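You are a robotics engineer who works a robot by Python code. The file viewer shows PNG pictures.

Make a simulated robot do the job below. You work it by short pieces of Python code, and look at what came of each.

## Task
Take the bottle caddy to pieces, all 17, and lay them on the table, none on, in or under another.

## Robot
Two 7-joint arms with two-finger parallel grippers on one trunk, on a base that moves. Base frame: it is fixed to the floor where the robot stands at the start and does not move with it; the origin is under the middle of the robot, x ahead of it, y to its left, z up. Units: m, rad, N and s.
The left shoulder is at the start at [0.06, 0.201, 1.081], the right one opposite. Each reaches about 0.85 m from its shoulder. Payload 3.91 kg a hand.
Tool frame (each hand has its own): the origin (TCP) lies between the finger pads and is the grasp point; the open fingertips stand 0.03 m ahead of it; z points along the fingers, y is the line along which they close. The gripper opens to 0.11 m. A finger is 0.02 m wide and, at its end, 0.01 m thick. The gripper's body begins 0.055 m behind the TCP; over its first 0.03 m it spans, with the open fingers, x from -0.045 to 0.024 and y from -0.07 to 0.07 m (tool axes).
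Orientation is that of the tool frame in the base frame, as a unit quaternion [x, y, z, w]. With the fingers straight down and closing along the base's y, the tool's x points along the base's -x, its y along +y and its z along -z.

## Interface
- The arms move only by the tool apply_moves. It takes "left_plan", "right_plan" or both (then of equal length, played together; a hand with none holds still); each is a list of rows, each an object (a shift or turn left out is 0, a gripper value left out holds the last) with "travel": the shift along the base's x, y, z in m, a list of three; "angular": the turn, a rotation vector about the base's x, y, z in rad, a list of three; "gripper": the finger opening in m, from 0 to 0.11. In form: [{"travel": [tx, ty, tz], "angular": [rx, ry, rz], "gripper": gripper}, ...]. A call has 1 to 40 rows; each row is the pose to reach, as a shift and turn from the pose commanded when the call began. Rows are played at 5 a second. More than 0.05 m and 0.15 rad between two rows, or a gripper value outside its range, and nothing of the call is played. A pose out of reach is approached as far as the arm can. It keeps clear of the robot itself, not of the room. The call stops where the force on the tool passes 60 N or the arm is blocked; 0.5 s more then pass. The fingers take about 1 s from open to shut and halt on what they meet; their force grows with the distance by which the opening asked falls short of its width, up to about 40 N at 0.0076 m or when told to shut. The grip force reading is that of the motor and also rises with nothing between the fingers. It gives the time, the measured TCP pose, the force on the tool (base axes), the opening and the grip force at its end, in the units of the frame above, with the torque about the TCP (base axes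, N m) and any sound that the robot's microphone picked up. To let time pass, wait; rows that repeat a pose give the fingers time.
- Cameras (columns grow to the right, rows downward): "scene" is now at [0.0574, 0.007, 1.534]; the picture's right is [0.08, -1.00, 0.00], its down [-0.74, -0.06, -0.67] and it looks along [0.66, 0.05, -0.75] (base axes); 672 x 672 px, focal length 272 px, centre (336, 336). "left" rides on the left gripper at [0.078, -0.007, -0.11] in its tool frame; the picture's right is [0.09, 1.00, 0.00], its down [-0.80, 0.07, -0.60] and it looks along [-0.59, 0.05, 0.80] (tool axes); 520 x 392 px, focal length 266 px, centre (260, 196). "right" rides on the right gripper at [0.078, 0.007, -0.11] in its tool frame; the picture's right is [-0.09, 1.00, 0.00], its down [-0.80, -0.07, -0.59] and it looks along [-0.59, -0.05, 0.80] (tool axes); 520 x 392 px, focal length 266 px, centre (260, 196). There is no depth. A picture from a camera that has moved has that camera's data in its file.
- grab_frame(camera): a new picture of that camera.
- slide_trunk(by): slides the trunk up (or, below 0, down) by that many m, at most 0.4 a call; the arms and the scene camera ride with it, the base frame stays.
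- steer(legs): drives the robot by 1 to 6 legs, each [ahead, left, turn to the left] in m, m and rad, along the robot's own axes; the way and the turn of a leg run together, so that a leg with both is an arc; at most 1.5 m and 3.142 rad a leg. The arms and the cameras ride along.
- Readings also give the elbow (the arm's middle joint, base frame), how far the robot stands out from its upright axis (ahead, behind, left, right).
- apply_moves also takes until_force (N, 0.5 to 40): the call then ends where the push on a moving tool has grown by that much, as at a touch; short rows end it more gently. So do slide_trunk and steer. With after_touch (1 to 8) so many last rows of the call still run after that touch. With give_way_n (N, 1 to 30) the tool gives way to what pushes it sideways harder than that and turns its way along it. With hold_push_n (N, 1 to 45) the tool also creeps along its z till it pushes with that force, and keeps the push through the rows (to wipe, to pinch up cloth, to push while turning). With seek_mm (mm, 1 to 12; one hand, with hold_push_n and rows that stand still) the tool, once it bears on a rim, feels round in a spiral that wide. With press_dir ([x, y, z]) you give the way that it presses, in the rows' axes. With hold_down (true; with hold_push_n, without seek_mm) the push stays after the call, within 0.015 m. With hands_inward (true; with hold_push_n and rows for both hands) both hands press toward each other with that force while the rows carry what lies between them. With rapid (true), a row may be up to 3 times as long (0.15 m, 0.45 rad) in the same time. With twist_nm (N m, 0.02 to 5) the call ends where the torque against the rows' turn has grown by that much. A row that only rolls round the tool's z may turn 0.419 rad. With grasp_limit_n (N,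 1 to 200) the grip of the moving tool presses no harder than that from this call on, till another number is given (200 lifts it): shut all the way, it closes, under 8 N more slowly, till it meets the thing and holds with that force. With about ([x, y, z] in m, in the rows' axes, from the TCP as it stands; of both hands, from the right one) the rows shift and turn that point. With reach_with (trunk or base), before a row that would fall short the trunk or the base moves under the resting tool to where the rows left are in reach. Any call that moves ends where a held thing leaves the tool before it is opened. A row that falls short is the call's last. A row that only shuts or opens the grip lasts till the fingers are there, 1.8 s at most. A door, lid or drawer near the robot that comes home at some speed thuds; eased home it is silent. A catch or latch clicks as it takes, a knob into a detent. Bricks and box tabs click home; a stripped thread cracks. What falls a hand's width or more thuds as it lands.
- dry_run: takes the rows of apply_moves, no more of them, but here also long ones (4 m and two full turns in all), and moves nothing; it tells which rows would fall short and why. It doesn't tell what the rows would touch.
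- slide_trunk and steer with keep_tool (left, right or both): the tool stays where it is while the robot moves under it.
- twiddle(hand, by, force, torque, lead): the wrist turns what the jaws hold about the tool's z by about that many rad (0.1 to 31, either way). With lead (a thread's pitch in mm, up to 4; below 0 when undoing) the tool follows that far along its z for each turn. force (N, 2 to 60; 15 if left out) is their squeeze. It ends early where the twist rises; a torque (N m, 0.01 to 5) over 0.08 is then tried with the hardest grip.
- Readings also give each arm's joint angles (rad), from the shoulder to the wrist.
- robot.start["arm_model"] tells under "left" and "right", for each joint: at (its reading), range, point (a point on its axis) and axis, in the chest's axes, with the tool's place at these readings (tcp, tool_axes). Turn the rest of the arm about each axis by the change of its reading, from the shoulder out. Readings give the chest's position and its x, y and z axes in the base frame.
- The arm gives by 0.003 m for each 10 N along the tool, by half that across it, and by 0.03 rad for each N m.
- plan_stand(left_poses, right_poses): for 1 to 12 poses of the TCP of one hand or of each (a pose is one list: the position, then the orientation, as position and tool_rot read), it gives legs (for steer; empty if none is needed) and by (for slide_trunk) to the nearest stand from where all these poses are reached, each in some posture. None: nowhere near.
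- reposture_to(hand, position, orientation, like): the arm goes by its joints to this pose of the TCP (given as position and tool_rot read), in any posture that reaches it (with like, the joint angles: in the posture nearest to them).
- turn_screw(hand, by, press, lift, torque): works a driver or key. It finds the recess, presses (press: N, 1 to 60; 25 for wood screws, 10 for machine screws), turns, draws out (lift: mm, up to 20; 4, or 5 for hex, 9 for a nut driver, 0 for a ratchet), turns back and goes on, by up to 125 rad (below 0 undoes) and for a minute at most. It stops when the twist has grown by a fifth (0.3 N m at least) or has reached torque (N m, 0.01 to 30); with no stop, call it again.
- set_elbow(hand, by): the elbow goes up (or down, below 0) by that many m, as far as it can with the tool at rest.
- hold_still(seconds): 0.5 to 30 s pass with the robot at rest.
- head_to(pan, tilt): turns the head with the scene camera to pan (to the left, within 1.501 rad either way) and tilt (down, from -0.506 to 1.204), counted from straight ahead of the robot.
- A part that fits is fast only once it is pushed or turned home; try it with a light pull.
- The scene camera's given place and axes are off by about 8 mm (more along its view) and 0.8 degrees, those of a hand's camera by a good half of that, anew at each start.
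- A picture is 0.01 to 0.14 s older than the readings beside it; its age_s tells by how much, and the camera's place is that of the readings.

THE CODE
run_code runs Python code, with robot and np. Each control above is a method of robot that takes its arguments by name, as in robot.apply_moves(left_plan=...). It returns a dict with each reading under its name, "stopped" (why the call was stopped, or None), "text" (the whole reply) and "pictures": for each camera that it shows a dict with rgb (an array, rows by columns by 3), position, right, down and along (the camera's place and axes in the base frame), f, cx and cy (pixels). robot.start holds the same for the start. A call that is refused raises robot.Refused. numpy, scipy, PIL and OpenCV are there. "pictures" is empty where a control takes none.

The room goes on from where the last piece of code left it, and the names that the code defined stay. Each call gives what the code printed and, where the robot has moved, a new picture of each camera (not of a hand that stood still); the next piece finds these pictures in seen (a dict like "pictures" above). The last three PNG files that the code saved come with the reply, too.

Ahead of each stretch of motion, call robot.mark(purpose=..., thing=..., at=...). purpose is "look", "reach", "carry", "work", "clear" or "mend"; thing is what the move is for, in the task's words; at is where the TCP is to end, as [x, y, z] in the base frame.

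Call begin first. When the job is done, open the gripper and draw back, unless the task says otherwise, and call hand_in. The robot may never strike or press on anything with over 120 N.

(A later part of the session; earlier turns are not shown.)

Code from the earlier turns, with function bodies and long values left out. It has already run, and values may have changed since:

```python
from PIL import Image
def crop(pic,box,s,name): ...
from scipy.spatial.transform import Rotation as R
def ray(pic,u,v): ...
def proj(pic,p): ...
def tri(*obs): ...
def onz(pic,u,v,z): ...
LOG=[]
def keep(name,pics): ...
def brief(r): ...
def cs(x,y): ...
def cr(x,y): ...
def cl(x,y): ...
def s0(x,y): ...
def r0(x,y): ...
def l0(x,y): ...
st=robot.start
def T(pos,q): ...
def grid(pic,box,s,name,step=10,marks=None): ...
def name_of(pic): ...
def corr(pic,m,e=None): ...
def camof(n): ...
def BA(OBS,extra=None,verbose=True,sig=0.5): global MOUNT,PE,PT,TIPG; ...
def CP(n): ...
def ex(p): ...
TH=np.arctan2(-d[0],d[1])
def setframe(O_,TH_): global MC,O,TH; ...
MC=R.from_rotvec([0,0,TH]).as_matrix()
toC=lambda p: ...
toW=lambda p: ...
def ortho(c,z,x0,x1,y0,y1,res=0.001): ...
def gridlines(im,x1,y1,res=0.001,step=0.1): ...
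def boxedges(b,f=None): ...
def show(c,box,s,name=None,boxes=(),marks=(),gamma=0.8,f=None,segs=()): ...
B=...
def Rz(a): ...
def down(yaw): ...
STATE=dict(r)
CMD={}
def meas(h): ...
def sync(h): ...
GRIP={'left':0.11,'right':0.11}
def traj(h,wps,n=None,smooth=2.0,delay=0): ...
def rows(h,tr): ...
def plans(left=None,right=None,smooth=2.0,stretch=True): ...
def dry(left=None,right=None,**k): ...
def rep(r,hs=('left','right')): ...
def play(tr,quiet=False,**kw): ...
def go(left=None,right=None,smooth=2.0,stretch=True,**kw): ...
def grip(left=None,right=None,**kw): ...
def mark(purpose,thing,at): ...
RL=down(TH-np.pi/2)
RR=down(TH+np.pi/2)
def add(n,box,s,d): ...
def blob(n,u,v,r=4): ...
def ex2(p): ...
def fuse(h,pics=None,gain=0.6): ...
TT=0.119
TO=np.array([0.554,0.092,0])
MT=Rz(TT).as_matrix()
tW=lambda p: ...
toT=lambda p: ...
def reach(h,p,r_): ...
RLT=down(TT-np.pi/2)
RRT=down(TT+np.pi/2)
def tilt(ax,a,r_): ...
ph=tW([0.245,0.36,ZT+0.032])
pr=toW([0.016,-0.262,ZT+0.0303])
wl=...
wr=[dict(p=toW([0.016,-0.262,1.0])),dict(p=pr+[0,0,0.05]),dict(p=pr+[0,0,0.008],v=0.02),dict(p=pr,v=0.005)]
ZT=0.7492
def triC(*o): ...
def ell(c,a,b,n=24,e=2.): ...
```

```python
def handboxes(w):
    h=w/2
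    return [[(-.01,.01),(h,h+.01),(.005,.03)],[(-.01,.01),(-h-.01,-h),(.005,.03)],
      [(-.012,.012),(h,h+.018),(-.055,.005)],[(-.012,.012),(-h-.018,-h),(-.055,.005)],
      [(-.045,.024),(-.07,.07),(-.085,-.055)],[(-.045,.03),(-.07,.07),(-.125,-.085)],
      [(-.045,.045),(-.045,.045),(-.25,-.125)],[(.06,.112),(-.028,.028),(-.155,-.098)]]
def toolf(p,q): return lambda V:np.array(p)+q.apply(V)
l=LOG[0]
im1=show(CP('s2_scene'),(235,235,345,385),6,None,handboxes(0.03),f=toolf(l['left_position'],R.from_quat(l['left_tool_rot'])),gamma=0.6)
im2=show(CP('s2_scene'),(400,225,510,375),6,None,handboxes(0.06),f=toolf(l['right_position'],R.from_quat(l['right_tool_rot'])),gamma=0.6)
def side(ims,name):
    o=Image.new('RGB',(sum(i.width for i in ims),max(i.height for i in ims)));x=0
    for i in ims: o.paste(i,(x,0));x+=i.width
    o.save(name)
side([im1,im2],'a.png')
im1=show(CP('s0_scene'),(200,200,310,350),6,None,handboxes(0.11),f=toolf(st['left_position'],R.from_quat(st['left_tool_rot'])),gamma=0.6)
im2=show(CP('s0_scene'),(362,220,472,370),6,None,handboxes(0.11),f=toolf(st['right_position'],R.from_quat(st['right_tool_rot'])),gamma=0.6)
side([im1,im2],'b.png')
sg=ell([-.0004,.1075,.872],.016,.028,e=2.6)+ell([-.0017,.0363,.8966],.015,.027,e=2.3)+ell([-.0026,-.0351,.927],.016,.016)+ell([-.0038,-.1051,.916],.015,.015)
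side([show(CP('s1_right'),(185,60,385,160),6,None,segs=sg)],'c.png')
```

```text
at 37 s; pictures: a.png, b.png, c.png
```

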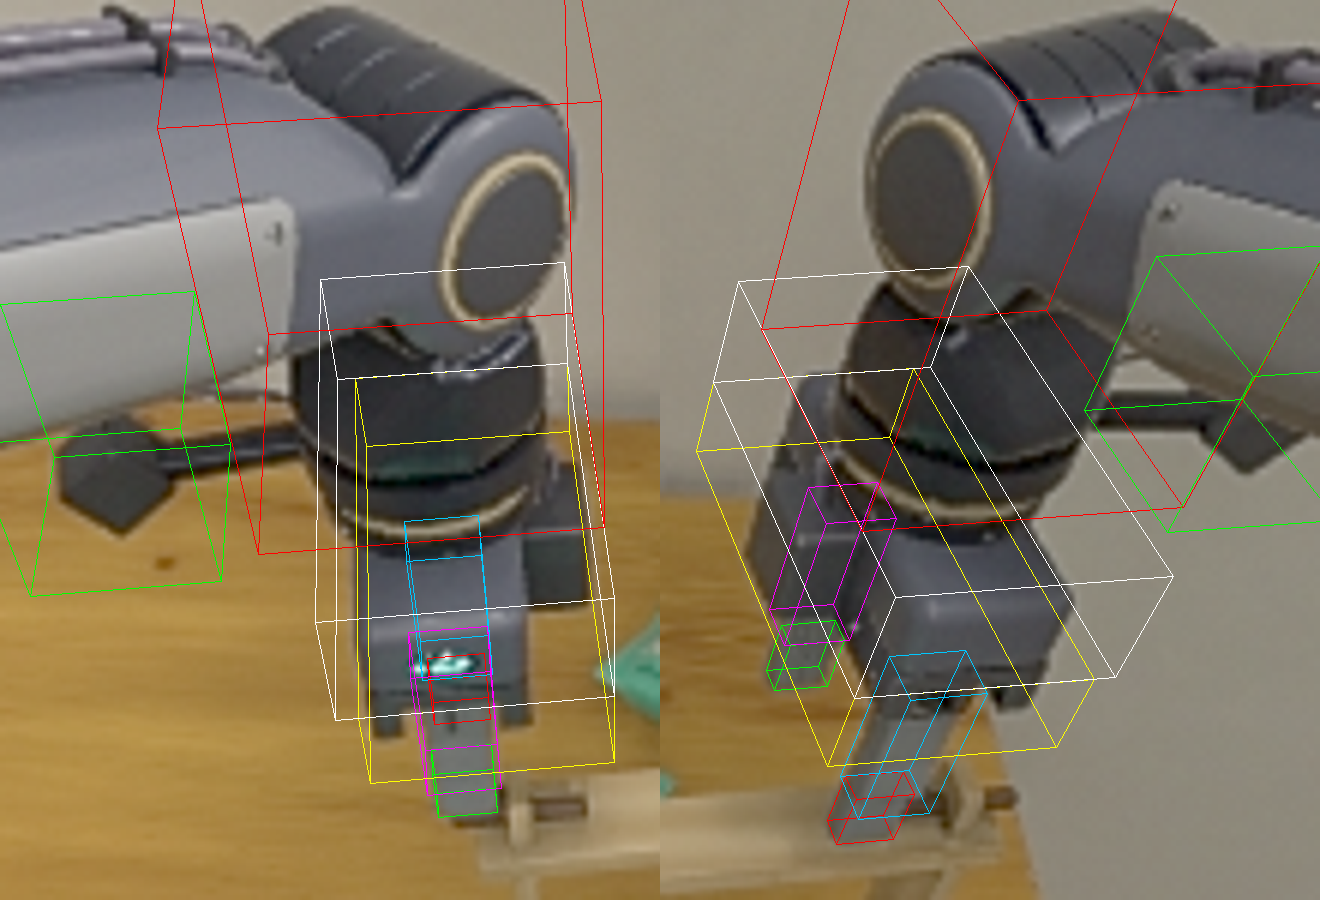

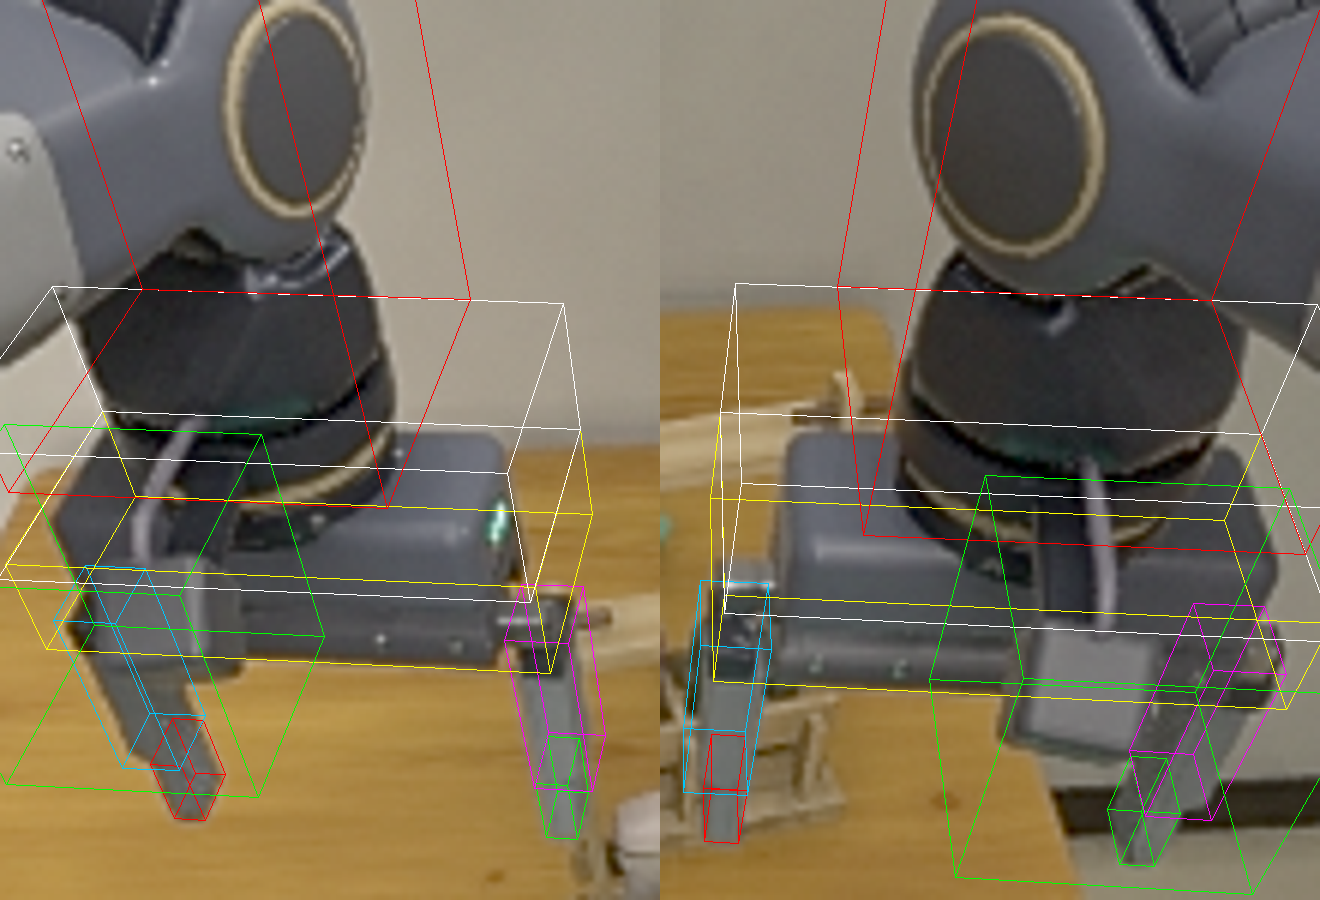

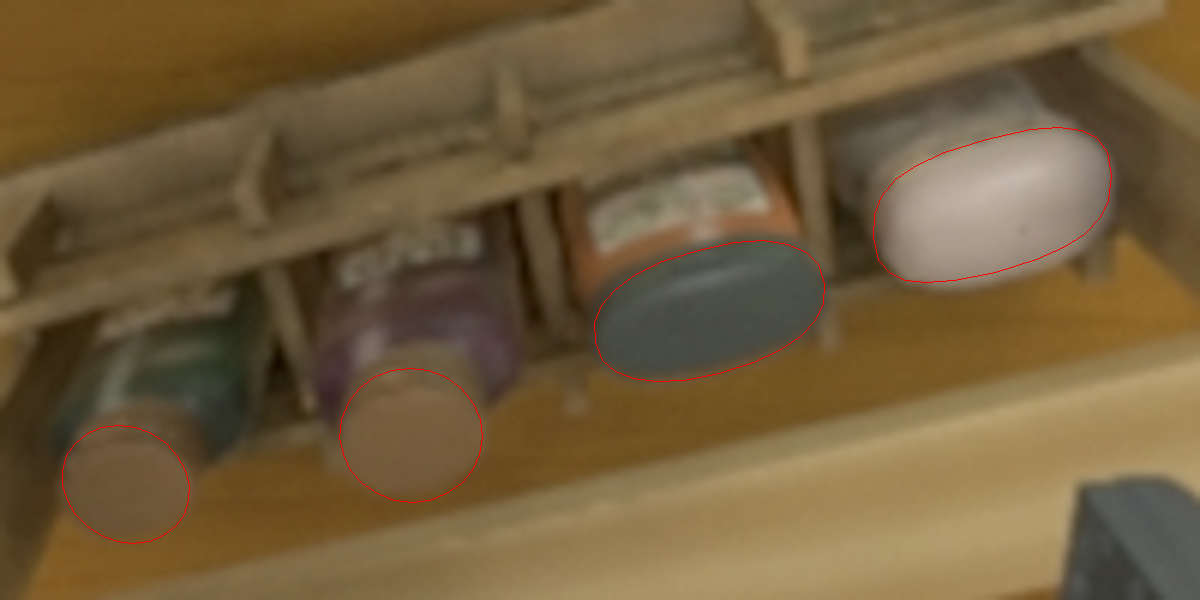

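```python
def handboxes(w):
    h=w/2
    return [[(-.01,.01),(h,h+.01),(.005,.03)],[(-.01,.01),(-h-.01,-h),(.005,.03)],
      [(-.011,.011),(h,h+.016),(-.055,.005)],[(-.011,.011),(-h-.016,-h),(-.055,.005)],
      [(-.045,.026),(-.07,.07),(-.11,-.055)],
      [(-.042,.042),(-.042,.042),(-.245,-.11)],[(.058,.10),(-.026,.026),(-.132,-.092)],[(.03,.06),(-.012,.012),(-.13,-.11)]]
HN=['tip+','tip-','fing+','fing-','body','wrist','cam','brk']
def boxpts(b,step=0.008):
    ax=[np.linspace(a,c,max(2,int(np.ceil((c-a)/step))+1)) for a,c in b]
    G=np.stack(np.meshgrid(*ax,indexing='ij'),-1)
    m=np.zeros(G.shape[:3],bool);m[[0,-1]]=True;m[:,[0,-1]]=True;m[:,:,[0,-1]]=True
    return G[m]
OB={}
def obC(n,b): OB[n]=(O.copy(),MC.copy(),b)
def obT(n,b): OB[n]=(TO,MT,b)
def sdist(Pw,ob):
    o,M,b=ob;q=(Pw-o)@M;b=np.array(b);d=np.abs(q-b.mean(1))-(b[:,1]-b[:,0])/2
    return (np.linalg.norm(np.maximum(d,0),axis=1)+np.minimum(d.max(1),0)).min()
obT('table',[(0,.6),(-.362,.55),(.72,ZT)])
obC('base',B['base'])
for s,n in((1,'L'),(-1,'R')):
    yy=tuple(sorted((s*.141,s*.149)))
    obC('post'+n,[(-.021,.021),yy,(.764,1.036)]);obC('foot'+n,[(-.043,.043),yy,(.764,.831)])
for s,n in((-1,'F'),(1,'B')):
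    xx=tuple(sorted((s*.023,s*.029)))
    obC('up'+n,[xx,(-.16,.16),(.80,.8355)]);obC('lo'+n,[xx,(-.16,.16),(.764,.798)])
for i,y in enumerate((.072,0,-.072)): obC('div%d'%(i+1),[(-.043,.043),(y-.003,y+.003),(.764,.831)])
BOT={1:(-.0004,.1075,.879,.017,.029),2:(-.0017,.0363,.897,.018,.03),3:(-.0026,-.0351,.927,.019,.029),4:(-.0038,-.1051,.916,.018,.027)}
for i,(x,y,z,a,b) in BOT.items(): obC('bot%d'%i,[(x-a,x+a),(y-b,y+b),(.764,z)])
obT('packet',[(.245,.455),(-.165,.078),(ZT,ZT+.035)])
obT('handle',[(.227,.263),(.198,.522),(ZT,ZT+.011)])
HELD={'left':None,'right':None}
def hold(h,names):
    p,q=CMD[h];Pw=np.concatenate([OB[n][0]+boxpts(OB[n][2])@OB[n][1].T for n in names])
    HELD[h]=q.inv().apply(Pw-p)
    for n in names: OB.pop(n)
def check(tr,lim=0.02,skip=()):
    for h,t in tr.items():
        t=[(CMD[h][0],CMD[h][1],GRIP[h])]+t;res={}
        wfix=STATE[h+'_grip_width'] if HELD[h] is not None else None
        for i in range(1,len(t)):
            for f in(0.5,1):
                p=t[i-1][0]*(1-f)+t[i][0]*f;q=t[i][1] if f==1 else R.concatenate([t[i-1][1],t[i][1]]).mean()
                parts=dict(zip(HN,[boxpts(b,0.011) for b in handboxes(max(t[i][2],wfix or 0))]))
                if HELD[h] is not None: parts['held']=HELD[h]
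                for pn,pp in parts.items():
                    Pw=p+q.apply(pp)
                    for n,ob in OB.items():
                        if n in skip: continue
                        d=sdist(Pw,ob)
                        if d<res.get((n,pn=='held'),(lim,))[0]: res[(n,pn=='held')]=(round(d,4),pn,i)
        print(h,len(t)-1,'rows',{k[0]+('*' if k[1] else ''):(float(v[0]),v[1],v[2]) for k,v in res.items()})
def test(left=None,right=None,skip=(),**k):
    tr=plans(left,right,**k);check(tr,skip=skip)
    print(robot.dry_run(**{h+'_plan':rows(h,t[:40]) for h,t in tr.items()})['text'])
GRIP.update(left=0.048,right=0.02)
R3=down(TH+np.radians(55))
g3=toW([-.0026,-.0351,.938])
wl=[dict(p=CMD['left'][0]+[0,0,0.02],v=0.015),dict(p=CMD['left'][0]+[0,0,0.07])]
wr=[dict(p=CMD['right'][0]+[0,0,0.03],v=0.025),dict(p=toW([0.005,-0.255,1.06]),g=0.035),dict(p=toW([0,-0.20,1.10])),dict(p=toW([-.003,-0.06,1.10]),r=R3,g=0.055),dict(p=g3+[0,0,0.12]),dict(p=g3+[0,0,0.05])]
test(wl,wr,stretch=False)
```

```text
left 20 rows {'table': (0.0021, 'tip+', 1), 'handle': (0.005, 'tip-', 2)}
right 20 rows {'table': (0.0041, 'tip+', 1)}
every row is in reach
at 37 s; pictures: scene
```

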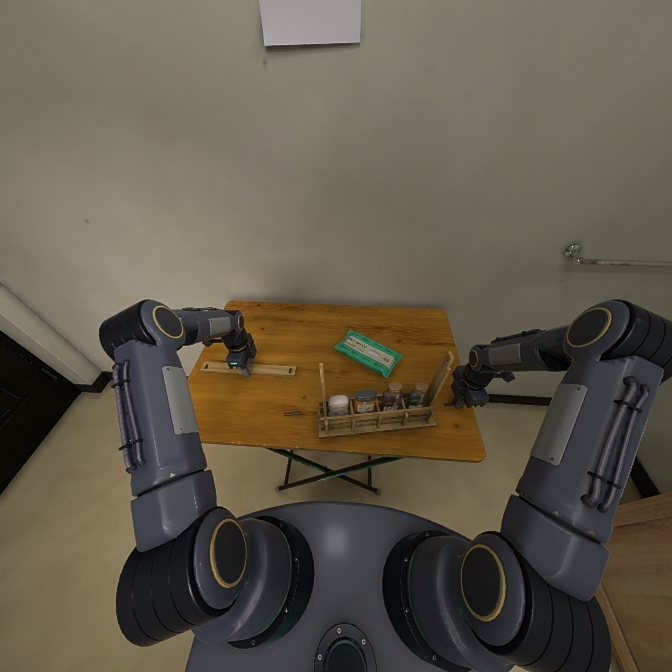

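```python
mark('clear','handle and right pin',CMD['right'][0]+[0,0,0.05])
r=grip(left=0.048,right=0.02,quiet=True)
mark('reach','purple bottle',g3)
r=go(wl,wr,stretch=False)
```

```text
t 42.6 stopped: None
  left C [0.215  0.3946 0.8482] err mm [-2.1  2.4 -1.5] rot [-0.001  0.002 -0.   ] F [-0.1 -1.2 -0.9] Tq [0.   0.01 0.02] w 0.0482 gf 0.0
  right C [-0.0023 -0.0335  0.9863] err mm [ 0.3  1.6 -1.7] rot [0.006 0.    0.005] F [ 0.2 -0.2 -0.7] Tq [ 0.01 -0.03  0.02] w 0.0551 gf 0.1
  > left joints allow a turn about the tool's z of: [1.571, -5.411]
  > right joints allow a turn about the tool's z of: [4.712, -2.967]
at 43 s; pictures: scene, right, left
```

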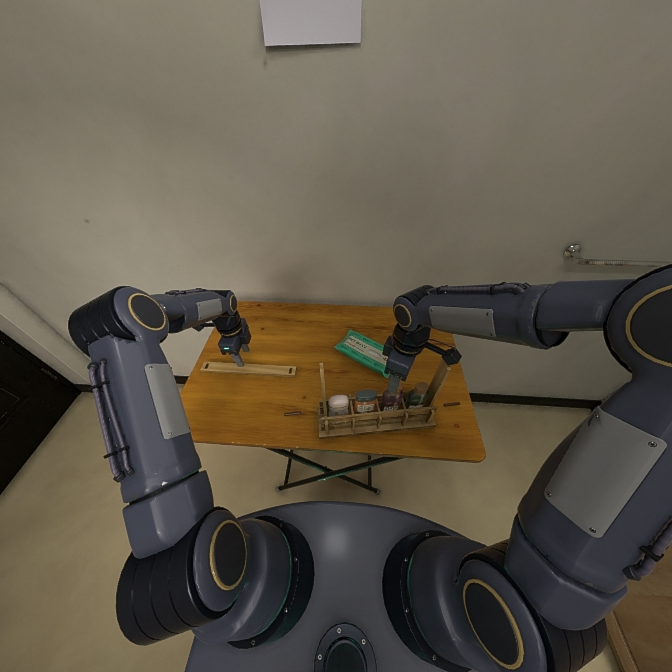

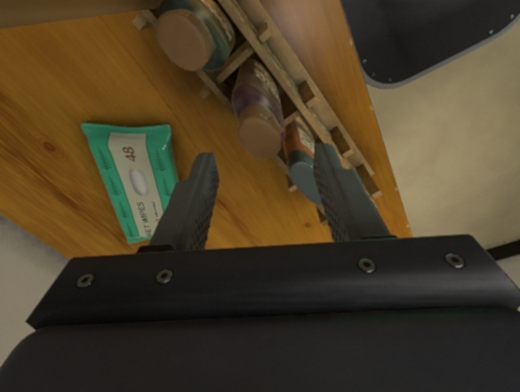

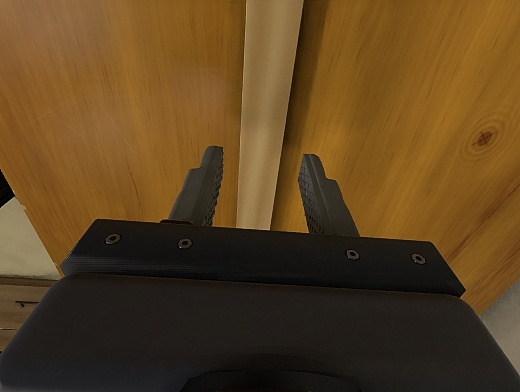

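```python
keep('s6',seen);fuse('left',seen);fuse('right',seen)
show(CP('s6_right'),(120,0,400,215),5,'a.png',segs=sg)
```

```text
left cam-based minus cmd [-3.2  0.9  0.3] reading [-2.1  2.4 -1.5]
right cam-based minus cmd [-0.1  0.9 -1. ] reading [ 0.3  1.6 -1.7]
at 43 s; pictures: a.png
```

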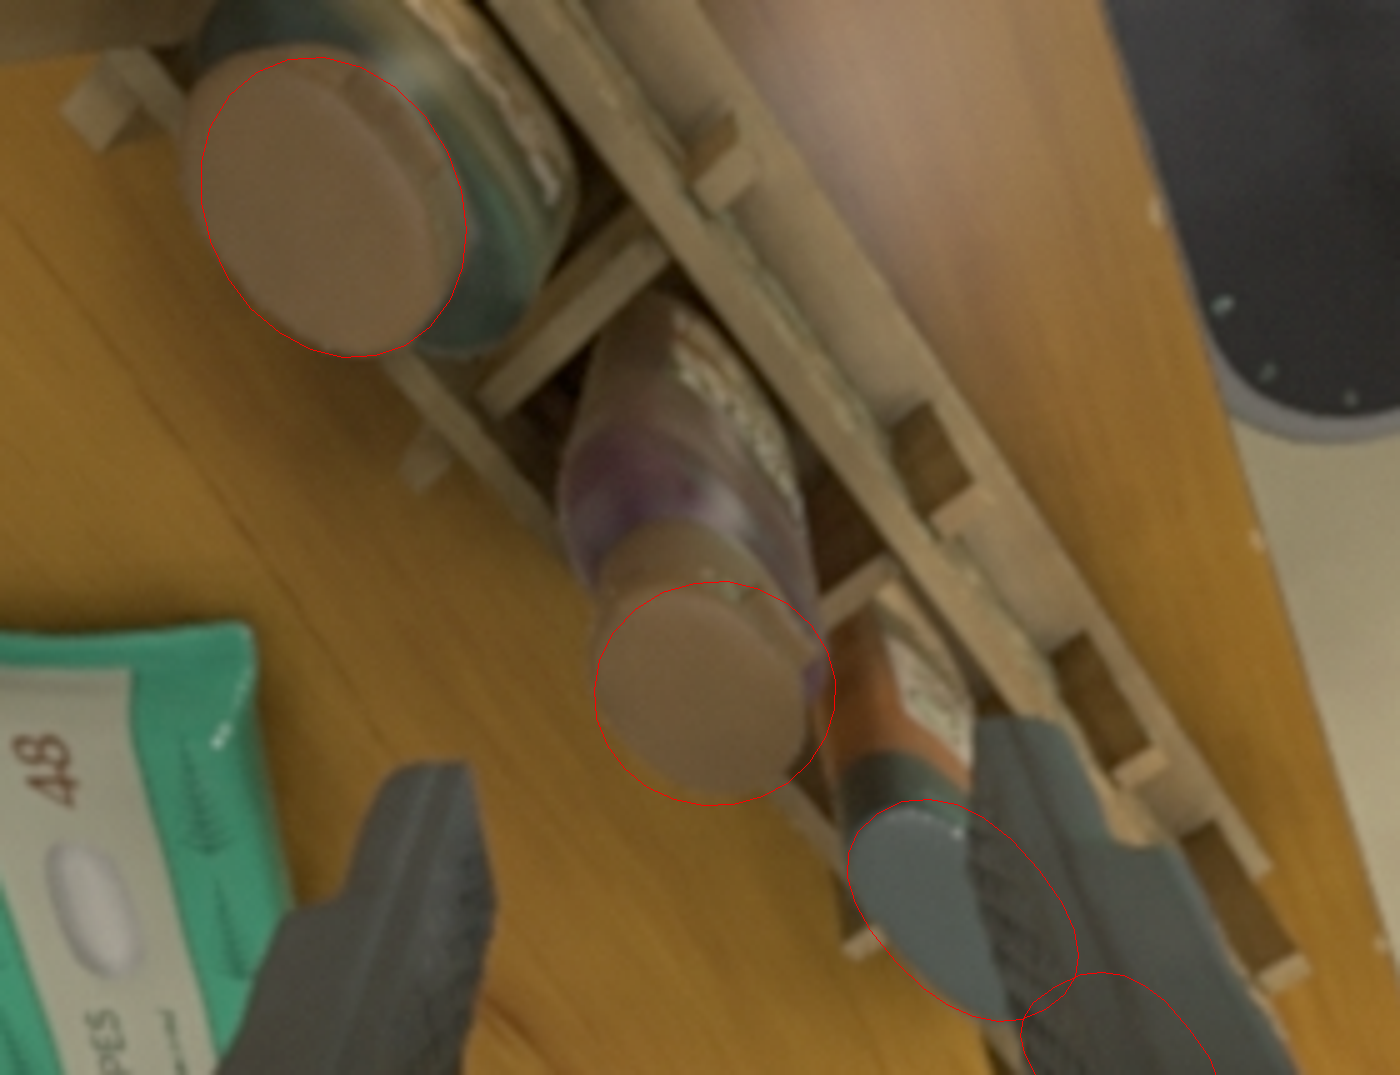

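```python
g3=toW([-.0008,-.0358,.939])
r=go(right=[dict(p=g3,g=0.046,v=0.025)],quiet=True)
r=grip(right=0.0,grasp_limit_n=20)
if 0.02<r['right_grip_width']<0.036:
    hold('right',['bot3'])
    mark('carry','purple bottle',tW([0.35,-0.23,0.925]))
    r=go(right=[dict(p=g3+[0,0,0.02],v=0.012),dict(p=g3+[0,0,0.095],v=0.03)])
```

```text
t 45.0 stopped: None
  left C [0.215  0.3947 0.8482] err mm [-0.5  1.5 -1.1] rot [-0.001  0.002 -0.   ] F [0.2 0.  0.2] Tq [ 0.04 -0.01  0.  ] w 0.0482 gf 0.0
  right C [ 2.000e-04 -3.480e-02  9.401e-01] err mm [1.  1.  1.1] rot [0.002 0.001 0.004] F [ 0.8 -0.9  0. ] Tq [ 0.02  0.03 -0.02] w 0.0303 gf 19.4
  > right joints allow a turn about the tool's z of: [4.712, -2.967]
t 47.4 stopped: None
  left C [0.215  0.3946 0.8482] err mm [-0.5  1.4 -1.1] rot [-0.001  0.002 -0.   ] F [-0.8 -0.4 -0.7] Tq [-0.01  0.   -0.02] w 0.0482 gf 0.1
  right C [-0.0015 -0.0358  1.0336] err mm [-0.7  0.  -0.4] rot [0.    0.    0.004] F [ 0.  -0.2 -0.8] Tq [-0.03 -0.    0.01] w 0.0303 gf 19.4
  > right joints allow a turn about the tool's z of: [4.712, -2.967]
at 47 s; pictures: scene, right
```

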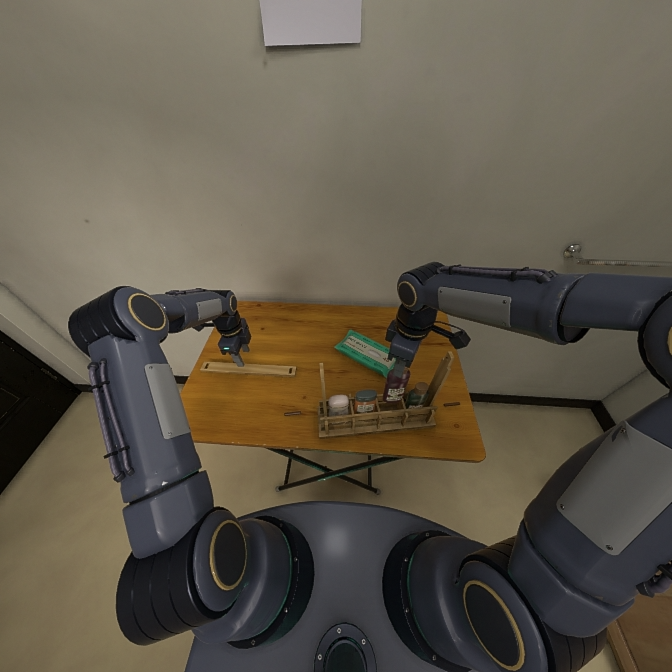

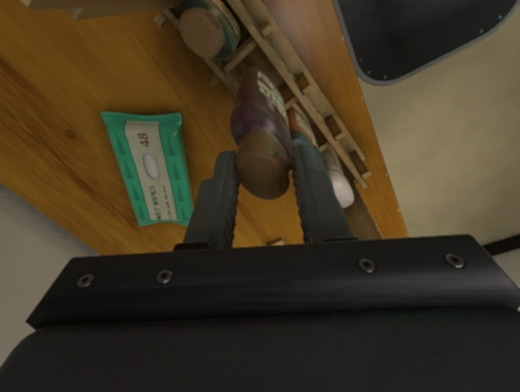

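```python
def setdown(h,p,f=2.5,over=0.005):
    return go(**{h:[dict(p=np.array(p)+[0,0,-over],v=0.002)]},until_force=f,smooth=0.01)
pb=tW([0.345,-0.232,0.939-0.0148])
wr=[dict(p=toW([0.11,-0.06,1.04])),dict(p=pb+[-0.02,0.01,0.08],r=down(TT+np.radians(55))),dict(p=pb+[0,0,0.04],v=0.03),dict(p=pb+[0,0,0.005],v=0.02)]
test(right=wr)
```

```text
right 13 rows {'bot2*': (0.0134, 'held', 1), 'bot4*': (0.0066, 'held', 2), 'table*': (0.005, 'held', 13)}
every row is in reach
at 47 s; pictures: scene
```

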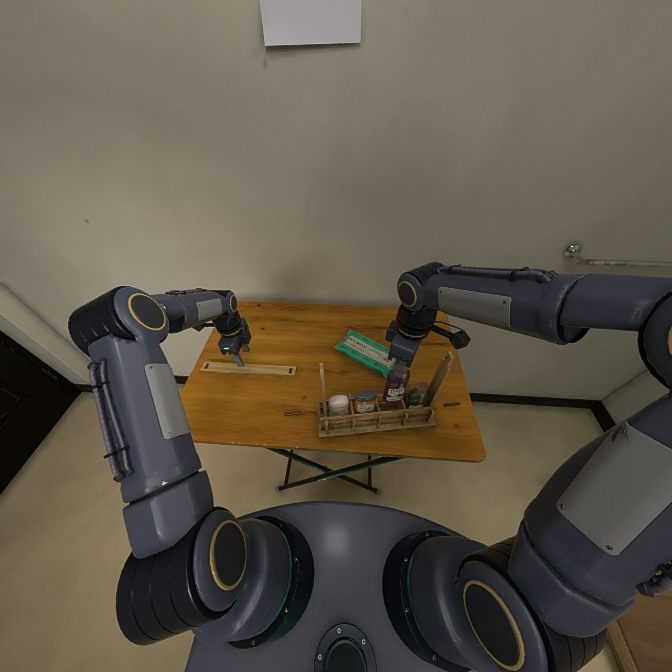

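```python
wr[0]=dict(p=toW([0.09,-0.036,1.04]))
r=go(right=wr,quiet=True)
r=setdown('right',pb)
print(r['right_elbow'],toT(r['right_elbow']),r['right_joint angles'])
```

```text
t 53.1 stopped: stopped in row 6 (right hand): the force on the tool changed by as much as was asked; the commanded pose now lies on the row's line, as far along as the tool got
  left C [0.215  0.3943 0.8482] err mm [-0.5  1.2 -1.1] rot [-0.001  0.002 -0.   ] F [ 0.2 -0.5 -0.1] Tq [0.01 0.01 0.  ] w 0.0482 gf 0.0
  right C [ 0.2079 -0.2081  0.9222] err mm [0. 0. 0.] rot [0. 0. 0.] F [-0.9 -0.1 -0.4] Tq [-0.03 -0.03 -0.03] w 0.0303 gf 18.5
  > right joints allow a turn about the tool's z of: [4.189, -2.269]
  > stopped in row 6 (right hand): the force on the tool changed by as much as was asked; the commanded pose now lies on the row's line, as far along as the tool got
[0.6227, -0.1559, 1.2092] [ 0.03878362 -0.25430283  1.2092    ] [0.03, 1.148, 0.005, 0.684, -0.363, 1.307, -0.894]
at 53 s; pictures: scene, right
```

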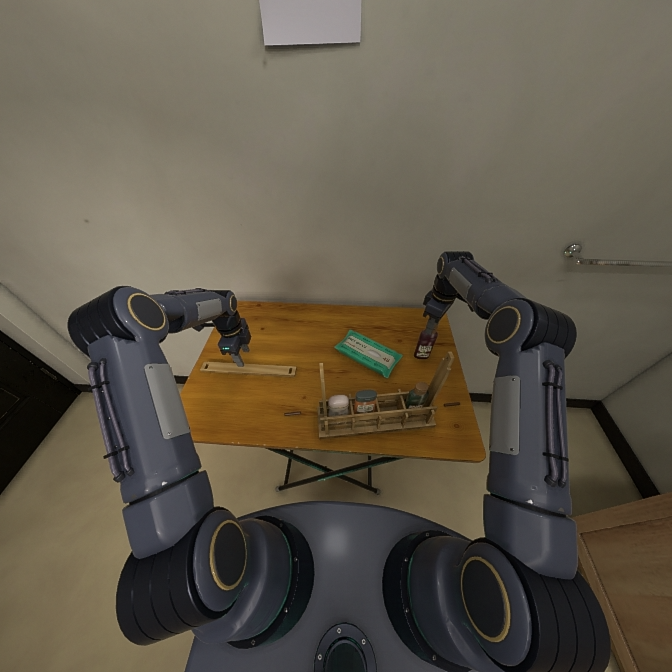

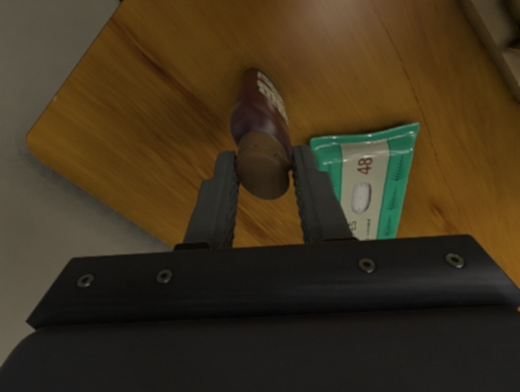

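```python
def placed(h,name,pad=0.0):
    p,q=CMD[h];Pt=toT(p+q.apply(HELD[h]));obT(name,[(Pt[:,k].min()-pad,Pt[:,k].max()+pad) for k in range(3)]);HELD[h]=None
placed('right','bot3')
mark('clear','purple bottle',CMD['right'][0]+[0,0,0.05])
r=grip(right=0.05,quiet=True)
g2=toW([-.001,.0363,.897])
wr=[dict(p=CMD['right'][0]+[0,0,0.06],v=0.03),dict(p=toW([0.11,0.0,1.01])),dict(p=toW([0.0,0.0363,0.99]),r=RR,g=0.06),dict(p=g2+[0,0,0.05],v=0.03)]
test(right=wr)
```

```text
right 18 rows {'bot3': (-0.0061, 'tip+', 1)}
every row is in reach
at 54 s; pictures: scene, right
```

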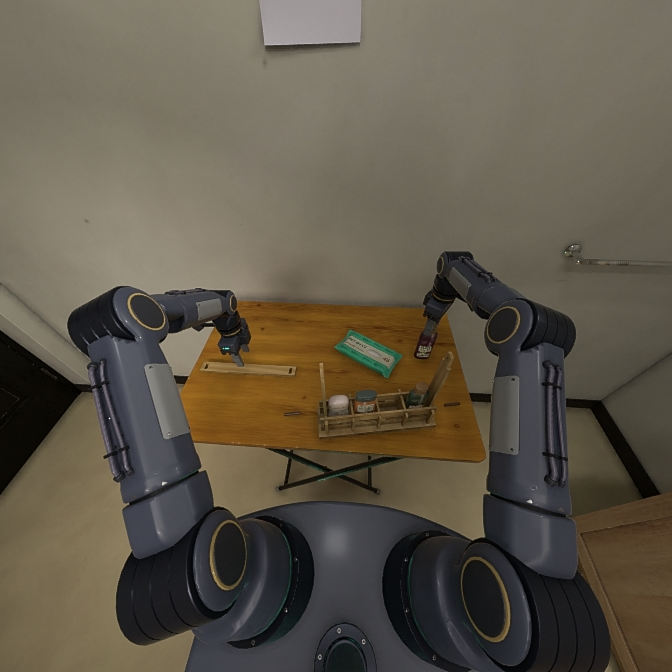

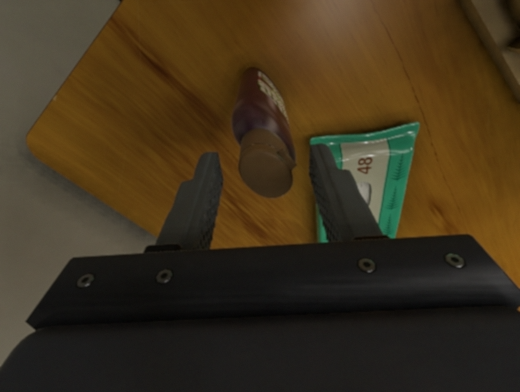

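```python
mark('reach','orange bottle',g2)
r=go(right=wr)
keep('s7',r['pictures']);fuse('right')
show(CP('s7_right'),(170,0,370,235),4.5,'a.png',segs=sg)
```

```text
t 58.6 stopped: None
  left C [0.215  0.3948 0.8481] err mm [-0.4  1.6 -1.2] rot [-0.001  0.002 -0.   ] F [ 0.4  0.5 -0.1] Tq [ 0.02 -0.01  0.02] w 0.0482 gf 0.0
  right C [-4.000e-04  3.660e-02  9.473e-01] err mm [0.6 0.3 0.3] rot [-0.003  0.    -0.003] F [-0.2  0.6  0.2] Tq [0.   0.01 0.02] w 0.0603 gf 0.1
  > right joints allow a turn about the tool's z of: [5.236, -2.443]
Traceback (most recent call last):
  File "code32", line 5, in <module>
    show(CP('s7_right'),(170,0,370,235),4.5,'a.png',segs=sg)
         ~~^^^^^^^^^^^^
  File "code7", line 56, in CP
    def CP(n): return corr(PICS[n],MOUNT[camof(n)],PE.get(n))
                           ~~~~^^^
KeyError: 's7_right'
at 59 s; pictures: scene, right
```

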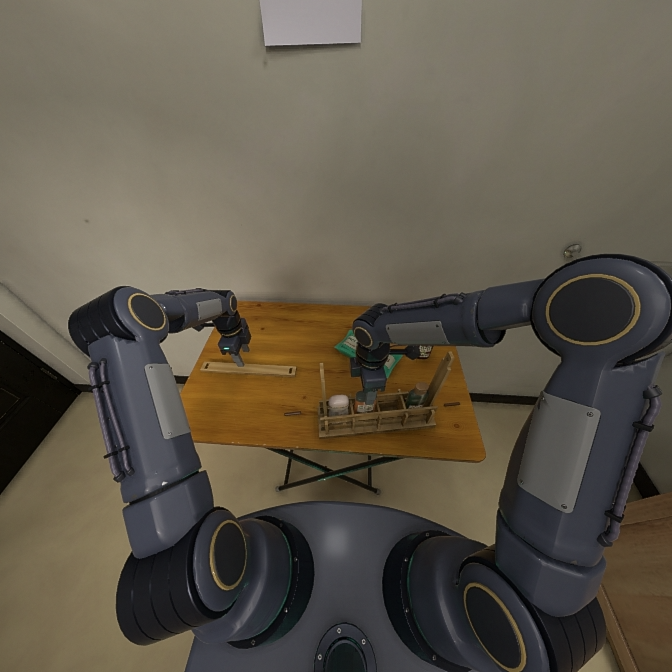

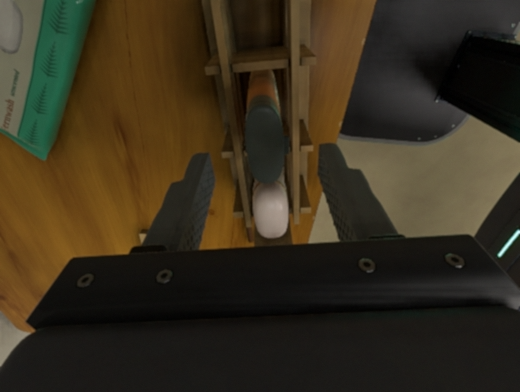

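```python
keep('s7',seen);fuse('right',seen)
bx=lambda *ns:[OB[n][2] for n in ns]
side([show(CP('s7_right'),(190,0,340,250),4.3,None,segs=sg,boxes=bx('upF','upB','div2','div1'),gamma=0.6),show(CP('s7_right'),(190,0,340,250),4.3,None,gamma=0.55)],'a.png')
```

```text
right cam-based minus cmd [-0.8  1.  -0.6] reading [0.2 0.1 0.1]
at 59 s; pictures: a.png
```

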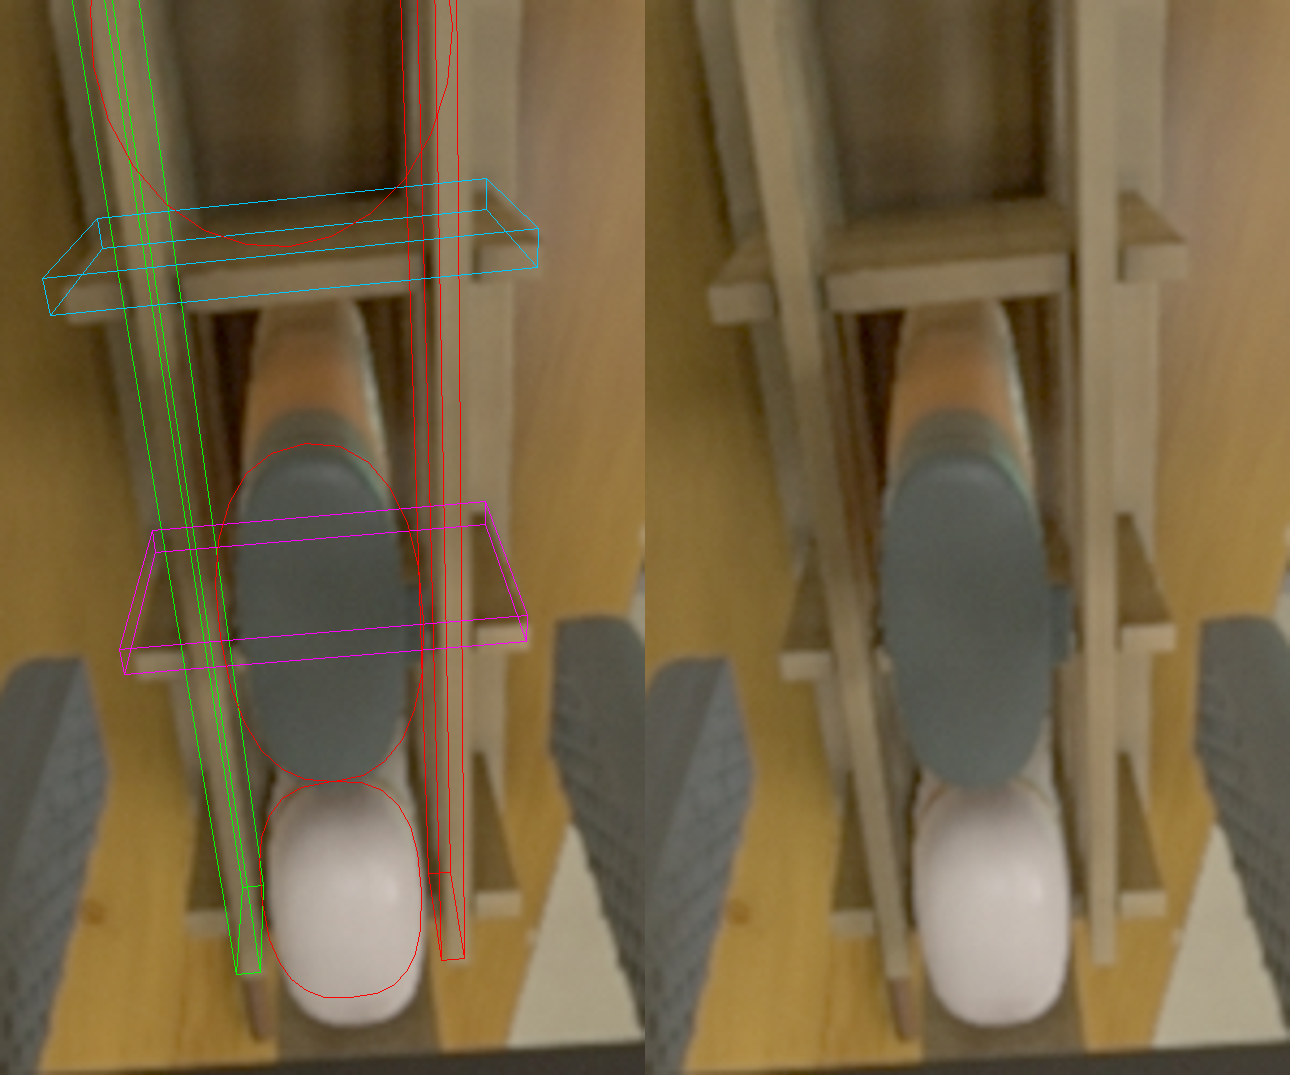

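```python
g2=toW([-.0017,.0365,.897])
r=go(right=[dict(p=g2,g=0.046,v=0.025)],quiet=True)
r=grip(right=0.0,grasp_limit_n=20)
if 0.02<r['right_grip_width']<0.036:
    hold('right',['bot2'])
    pb=tW([0.335,-0.315,0.897-0.0155])
    wr=[dict(p=g2+[0,0,0.02],v=0.012),dict(p=g2+[0,0,0.115],v=0.03),dict(p=toW([0.11,0.03,1.02])),dict(p=tW([0.255,-0.22,1.02])),dict(p=tW([0.262,-0.315,1.0]),r=RRT),dict(p=pb+[0,0,0.05]),dict(p=pb+[0,0,0.005],v=0.02)]
    test(right=wr)
```

```text
t 61.3 stopped: None
  left C [0.215  0.3948 0.8481] err mm [-0.4  1.6 -1.2] rot [-0.001  0.002 -0.   ] F [ 0.6 -0.4  0.7] Tq [ 0.   -0.03 -0.01] w 0.0482 gf 0.1
  right C [-0.0023  0.0358  0.8974] err mm [-0.6 -0.7  0.4] rot [-0.    -0.003 -0.003] F [1.  0.1 2.1] Tq [ 0.06 -0.01  0.  ] w 0.027 gf 18.6
  > right joints allow a turn about the tool's z of: [5.236, -2.443]
right 23 rows {'table*': (0.0043, 'held', 23), 'base*': (0.0015, 'held', 1), 'upF*': (0.0033, 'held', 5), 'loF*': (0.0033, 'held', 3), 'upB*': (0.0067, 'held', 5), 'loB*': (0.0067, 'held', 3), 'div1*': (0.0027, 'held', 4), 'div2*': (0.0033, 'held', 4), 'bot1*': (0.0122, 'held', 5)}
every row is in reach
at 61 s; pictures: scene, right
```

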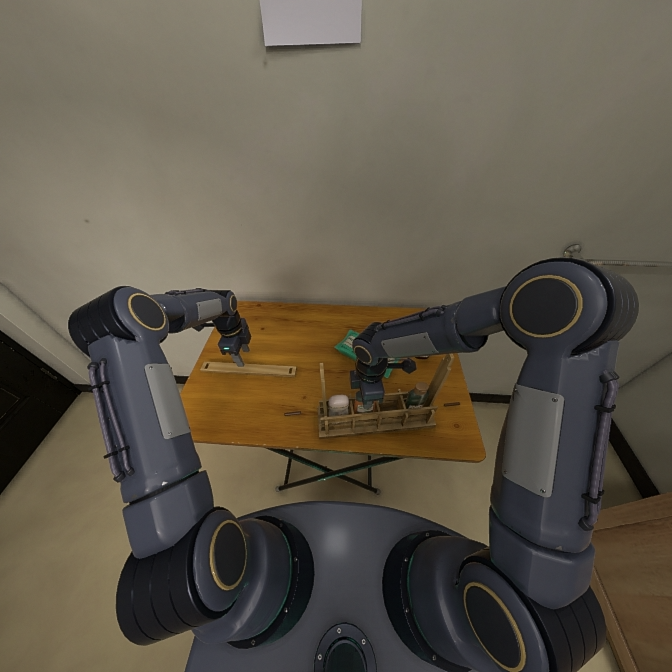

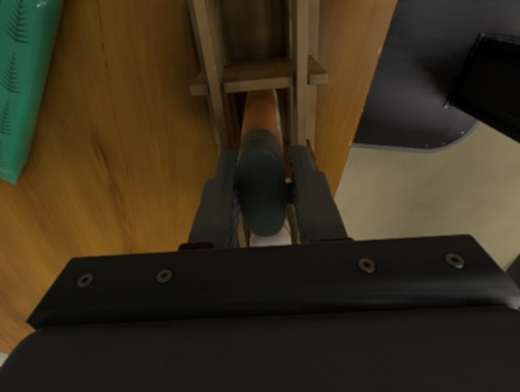

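```python
mark('carry','orange bottle',pb)
r=go(right=wr,quiet=True)
if not r['stopped']: r=setdown('right',pb)
```

```text
t 69.0 stopped: stopped in row 6 (right hand): the force on the tool changed by as much as was asked; the commanded pose now lies on the row's line, as far along as the tool got
  left C [0.215  0.3943 0.8483] err mm [-0.5  1.1 -1. ] rot [-0.001  0.002 -0.   ] F [-0.9 -0.1 -0.1] Tq [-0.02 -0.03 -0.01] w 0.0482 gf 0.0
  right C [ 0.1834 -0.2885  0.8798] err mm [0. 0. 0.] rot [0. 0. 0.] F [-0.3 -0.1 -0.4] Tq [ 0.02 -0.02  0.02] w 0.0268 gf 18.5
  > right joints allow a turn about the tool's z of: [4.887, -1.396]
  > stopped in row 6 (right hand): the force on the tool changed by as much as was asked; the commanded pose now lies on the row's line, as far along as the tool got
at 69 s; pictures: scene, right
```

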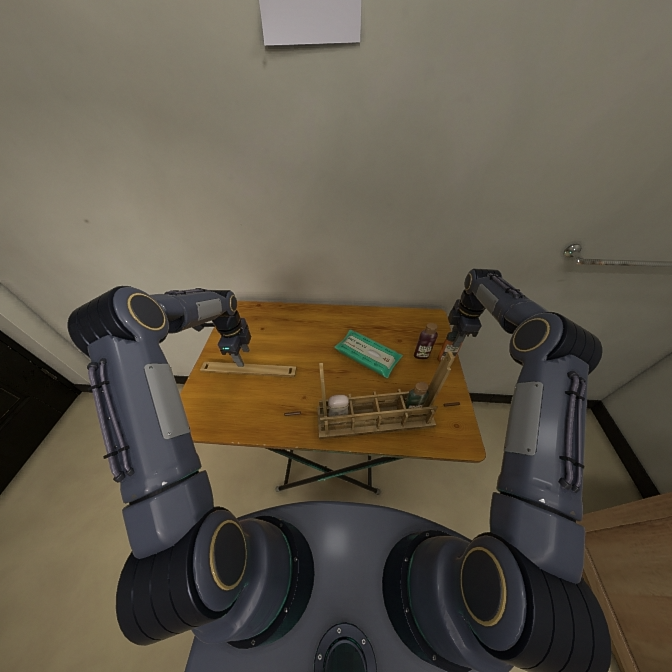

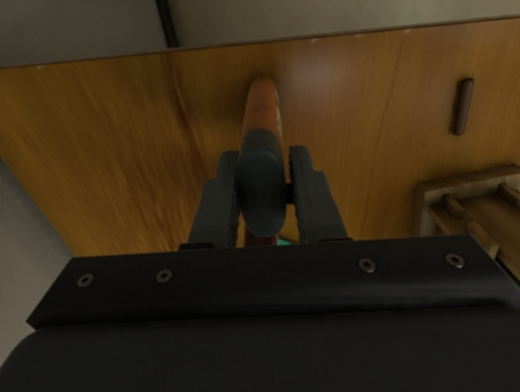

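```python
placed('right','bot2')
mark('clear','orange bottle',CMD['right'][0]+[0,0,0.06])
r=grip(right=0.05,quiet=True)
R1_=tilt(MC[:,0],np.radians(25),RR)
g1=toW([-.0012,.104,.873]);a1=R1_.apply([0,0,1])
wr=[dict(p=CMD['right'][0]+[0,0,0.075],v=0.03),dict(p=tW([0.29,-0.27,1.03])),dict(p=tW([0.24,-0.10,1.02])),dict(p=g1-a1*0.11+MC@[0.01,0,0],r=R1_,g=0.06),dict(p=g1-a1*0.055,v=0.03)]
test(right=wr+[dict(p=g1,g=0.048)])
```

```text
right 19 rows {'bot2': (0.0066, 'tip+', 1), 'bot1': (0.0062, 'fing-', 19), 'upF': (0.0061, 'tip+', 19), 'postL': (0.0154, 'tip-', 19), 'upB': (0.0061, 'tip-', 19)}
every row is in reach
at 70 s; pictures: scene, right
```

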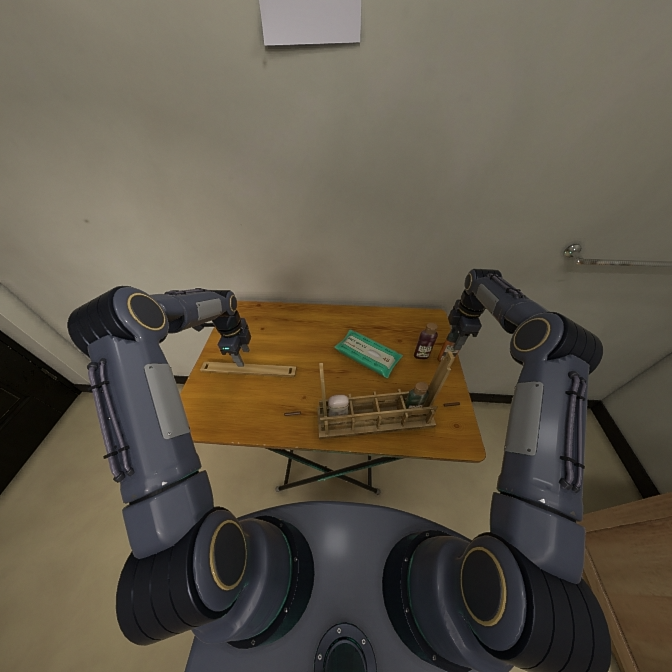

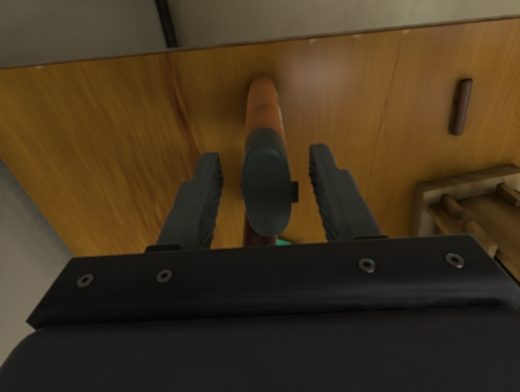

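```python
mark('reach','pink bottle',g1)
r=go(right=wr)
print(toC(r['right_elbow']))
```

```text
t 74.7 stopped: None
  left C [0.215  0.3947 0.8482] err mm [-0.5  1.5 -1.1] rot [-0.001  0.002 -0.   ] F [ 0.1  0.5 -0.6] Tq [-0.03  0.01  0.  ] w 0.0482 gf 0.1
  right C [-0.0024  0.0811  0.922 ] err mm [-1.2  0.3 -0.8] rot [-0.003  0.003  0.003] F [-0.3  0.1 -0.2] Tq [-0.01 -0.02  0.01] w 0.0599 gf 0.2
  > right joints allow a turn about the tool's z of: [5.236, -2.443]
[-0.16725787 -0.17090211  1.3113    ]
at 75 s; pictures: scene, right
```

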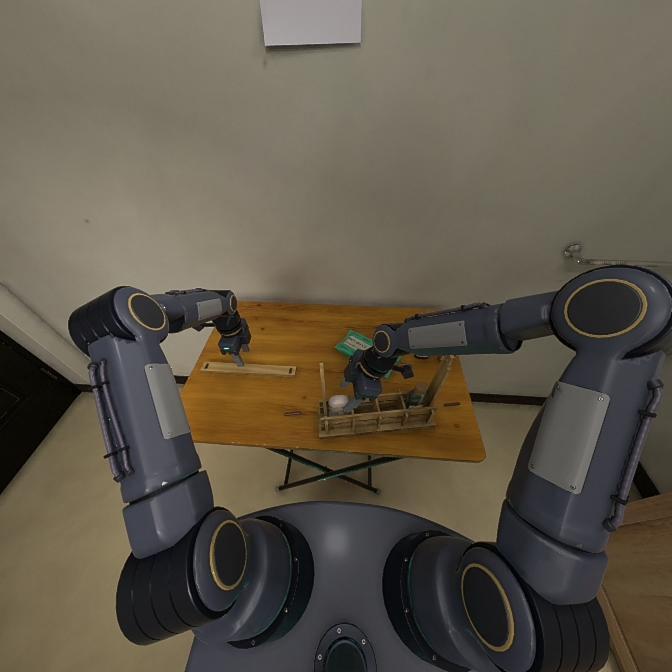

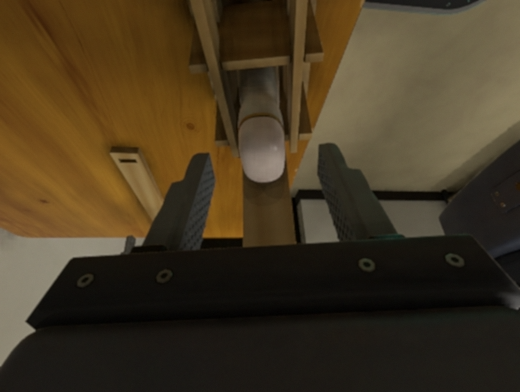

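```python
keep('s8',seen);fuse('right',seen)
r=go(right=[dict(p=g1,g=0.05,v=0.025)],quiet=True)
r=grip(right=0.0,grasp_limit_n=20)
hold('right',['bot1'])
pb=tW([0.245,-0.312,0.873-0.0155]);RP=Rz(TT-TH)*R1_
wr=[dict(p=g1+[0,0,0.02],v=0.012),dict(p=g1+[0,0,0.115],v=0.03),dict(p=toW([0.11,0.095,1.0])),dict(p=tW([0.255,-0.13,1.03])),dict(p=tW([0.25,-0.312,1.02]),r=RP),dict(p=pb+[0,0,0.05]),dict(p=pb+[0,0,0.005],v=0.02)]
R4=tilt(MC[:,0],-np.radians(25),RL);a4=R4.apply([0,0,1]);g4=toW([-.002,-.097,.929])
wl=[dict(t=4),dict(p=tW([0.25,0.30,1.02])),dict(p=toW([0.12,0.08,1.05]),r=R4,g=0.055),dict(p=g4-a4*0.11+MC@[0.01,0,0]),dict(p=g4-a4*0.05,v=0.03)]
test(wl,wr)
tr=plans(wl,wr);print([round(float(np.linalg.norm(a[0]-b[0])),2) for a,b in zip(tr['left'],tr['right'])])
```

```text
right cam-based minus cmd [-2.3  0.8 -0.8] reading [-1.2  0.3 -0.8]
t 78.0 stopped: None
  left C [0.215  0.3948 0.8481] err mm [-0.4  1.6 -1.2] rot [-0.001  0.002 -0.   ] F [-0.2 -0.4 -0.3] Tq [-0.01  0.01 -0.01] w 0.0482 gf 0.0
  right C [-1.000e-04  1.034e-01  8.748e-01] err mm [ 1.1 -0.6  1.8] rot [ 0.001  0.002 -0.002] F [-0.8 -0.1  2.8] Tq [ 0.02 -0.04  0.02] w 0.0303 gf 18.7
  > right joints allow a turn about the tool's z of: [5.236, -2.443]
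left 25 rows {}
right 25 rows {'postL': (0.0153, 'tip-', 5), 'upF': (0.0076, 'tip+', 1), 'upB': (0.0076, 'tip-', 1), 'table*': (0.0043, 'held', 25), 'base*': (0.0015, 'held', 1), 'postL*': (0.0045, 'held', 5), 'footL*': (0.0045, 'held', 4), 'upF*': (0.0056, 'held', 5), 'loF*': (0.0056, 'held', 3), 'upB*': (0.0064, 'held', 5), 'loB*': (0.0064, 'held', 3), 'div1*': (0.0035, 'held', 4)}
every row is in reach
[0.36, 0.36, 0.37, 0.37, 0.37, 0.36, 0.33, 0.3, 0.28, 0.29, 0.29, 0.29, 0.29, 0.29, 0.29, 0.29, 0.3, 0.3, 0.3, 0.28, 0.27, 0.26, 0.25, 0.25, 0.24]
at 78 s; pictures: scene, right
```

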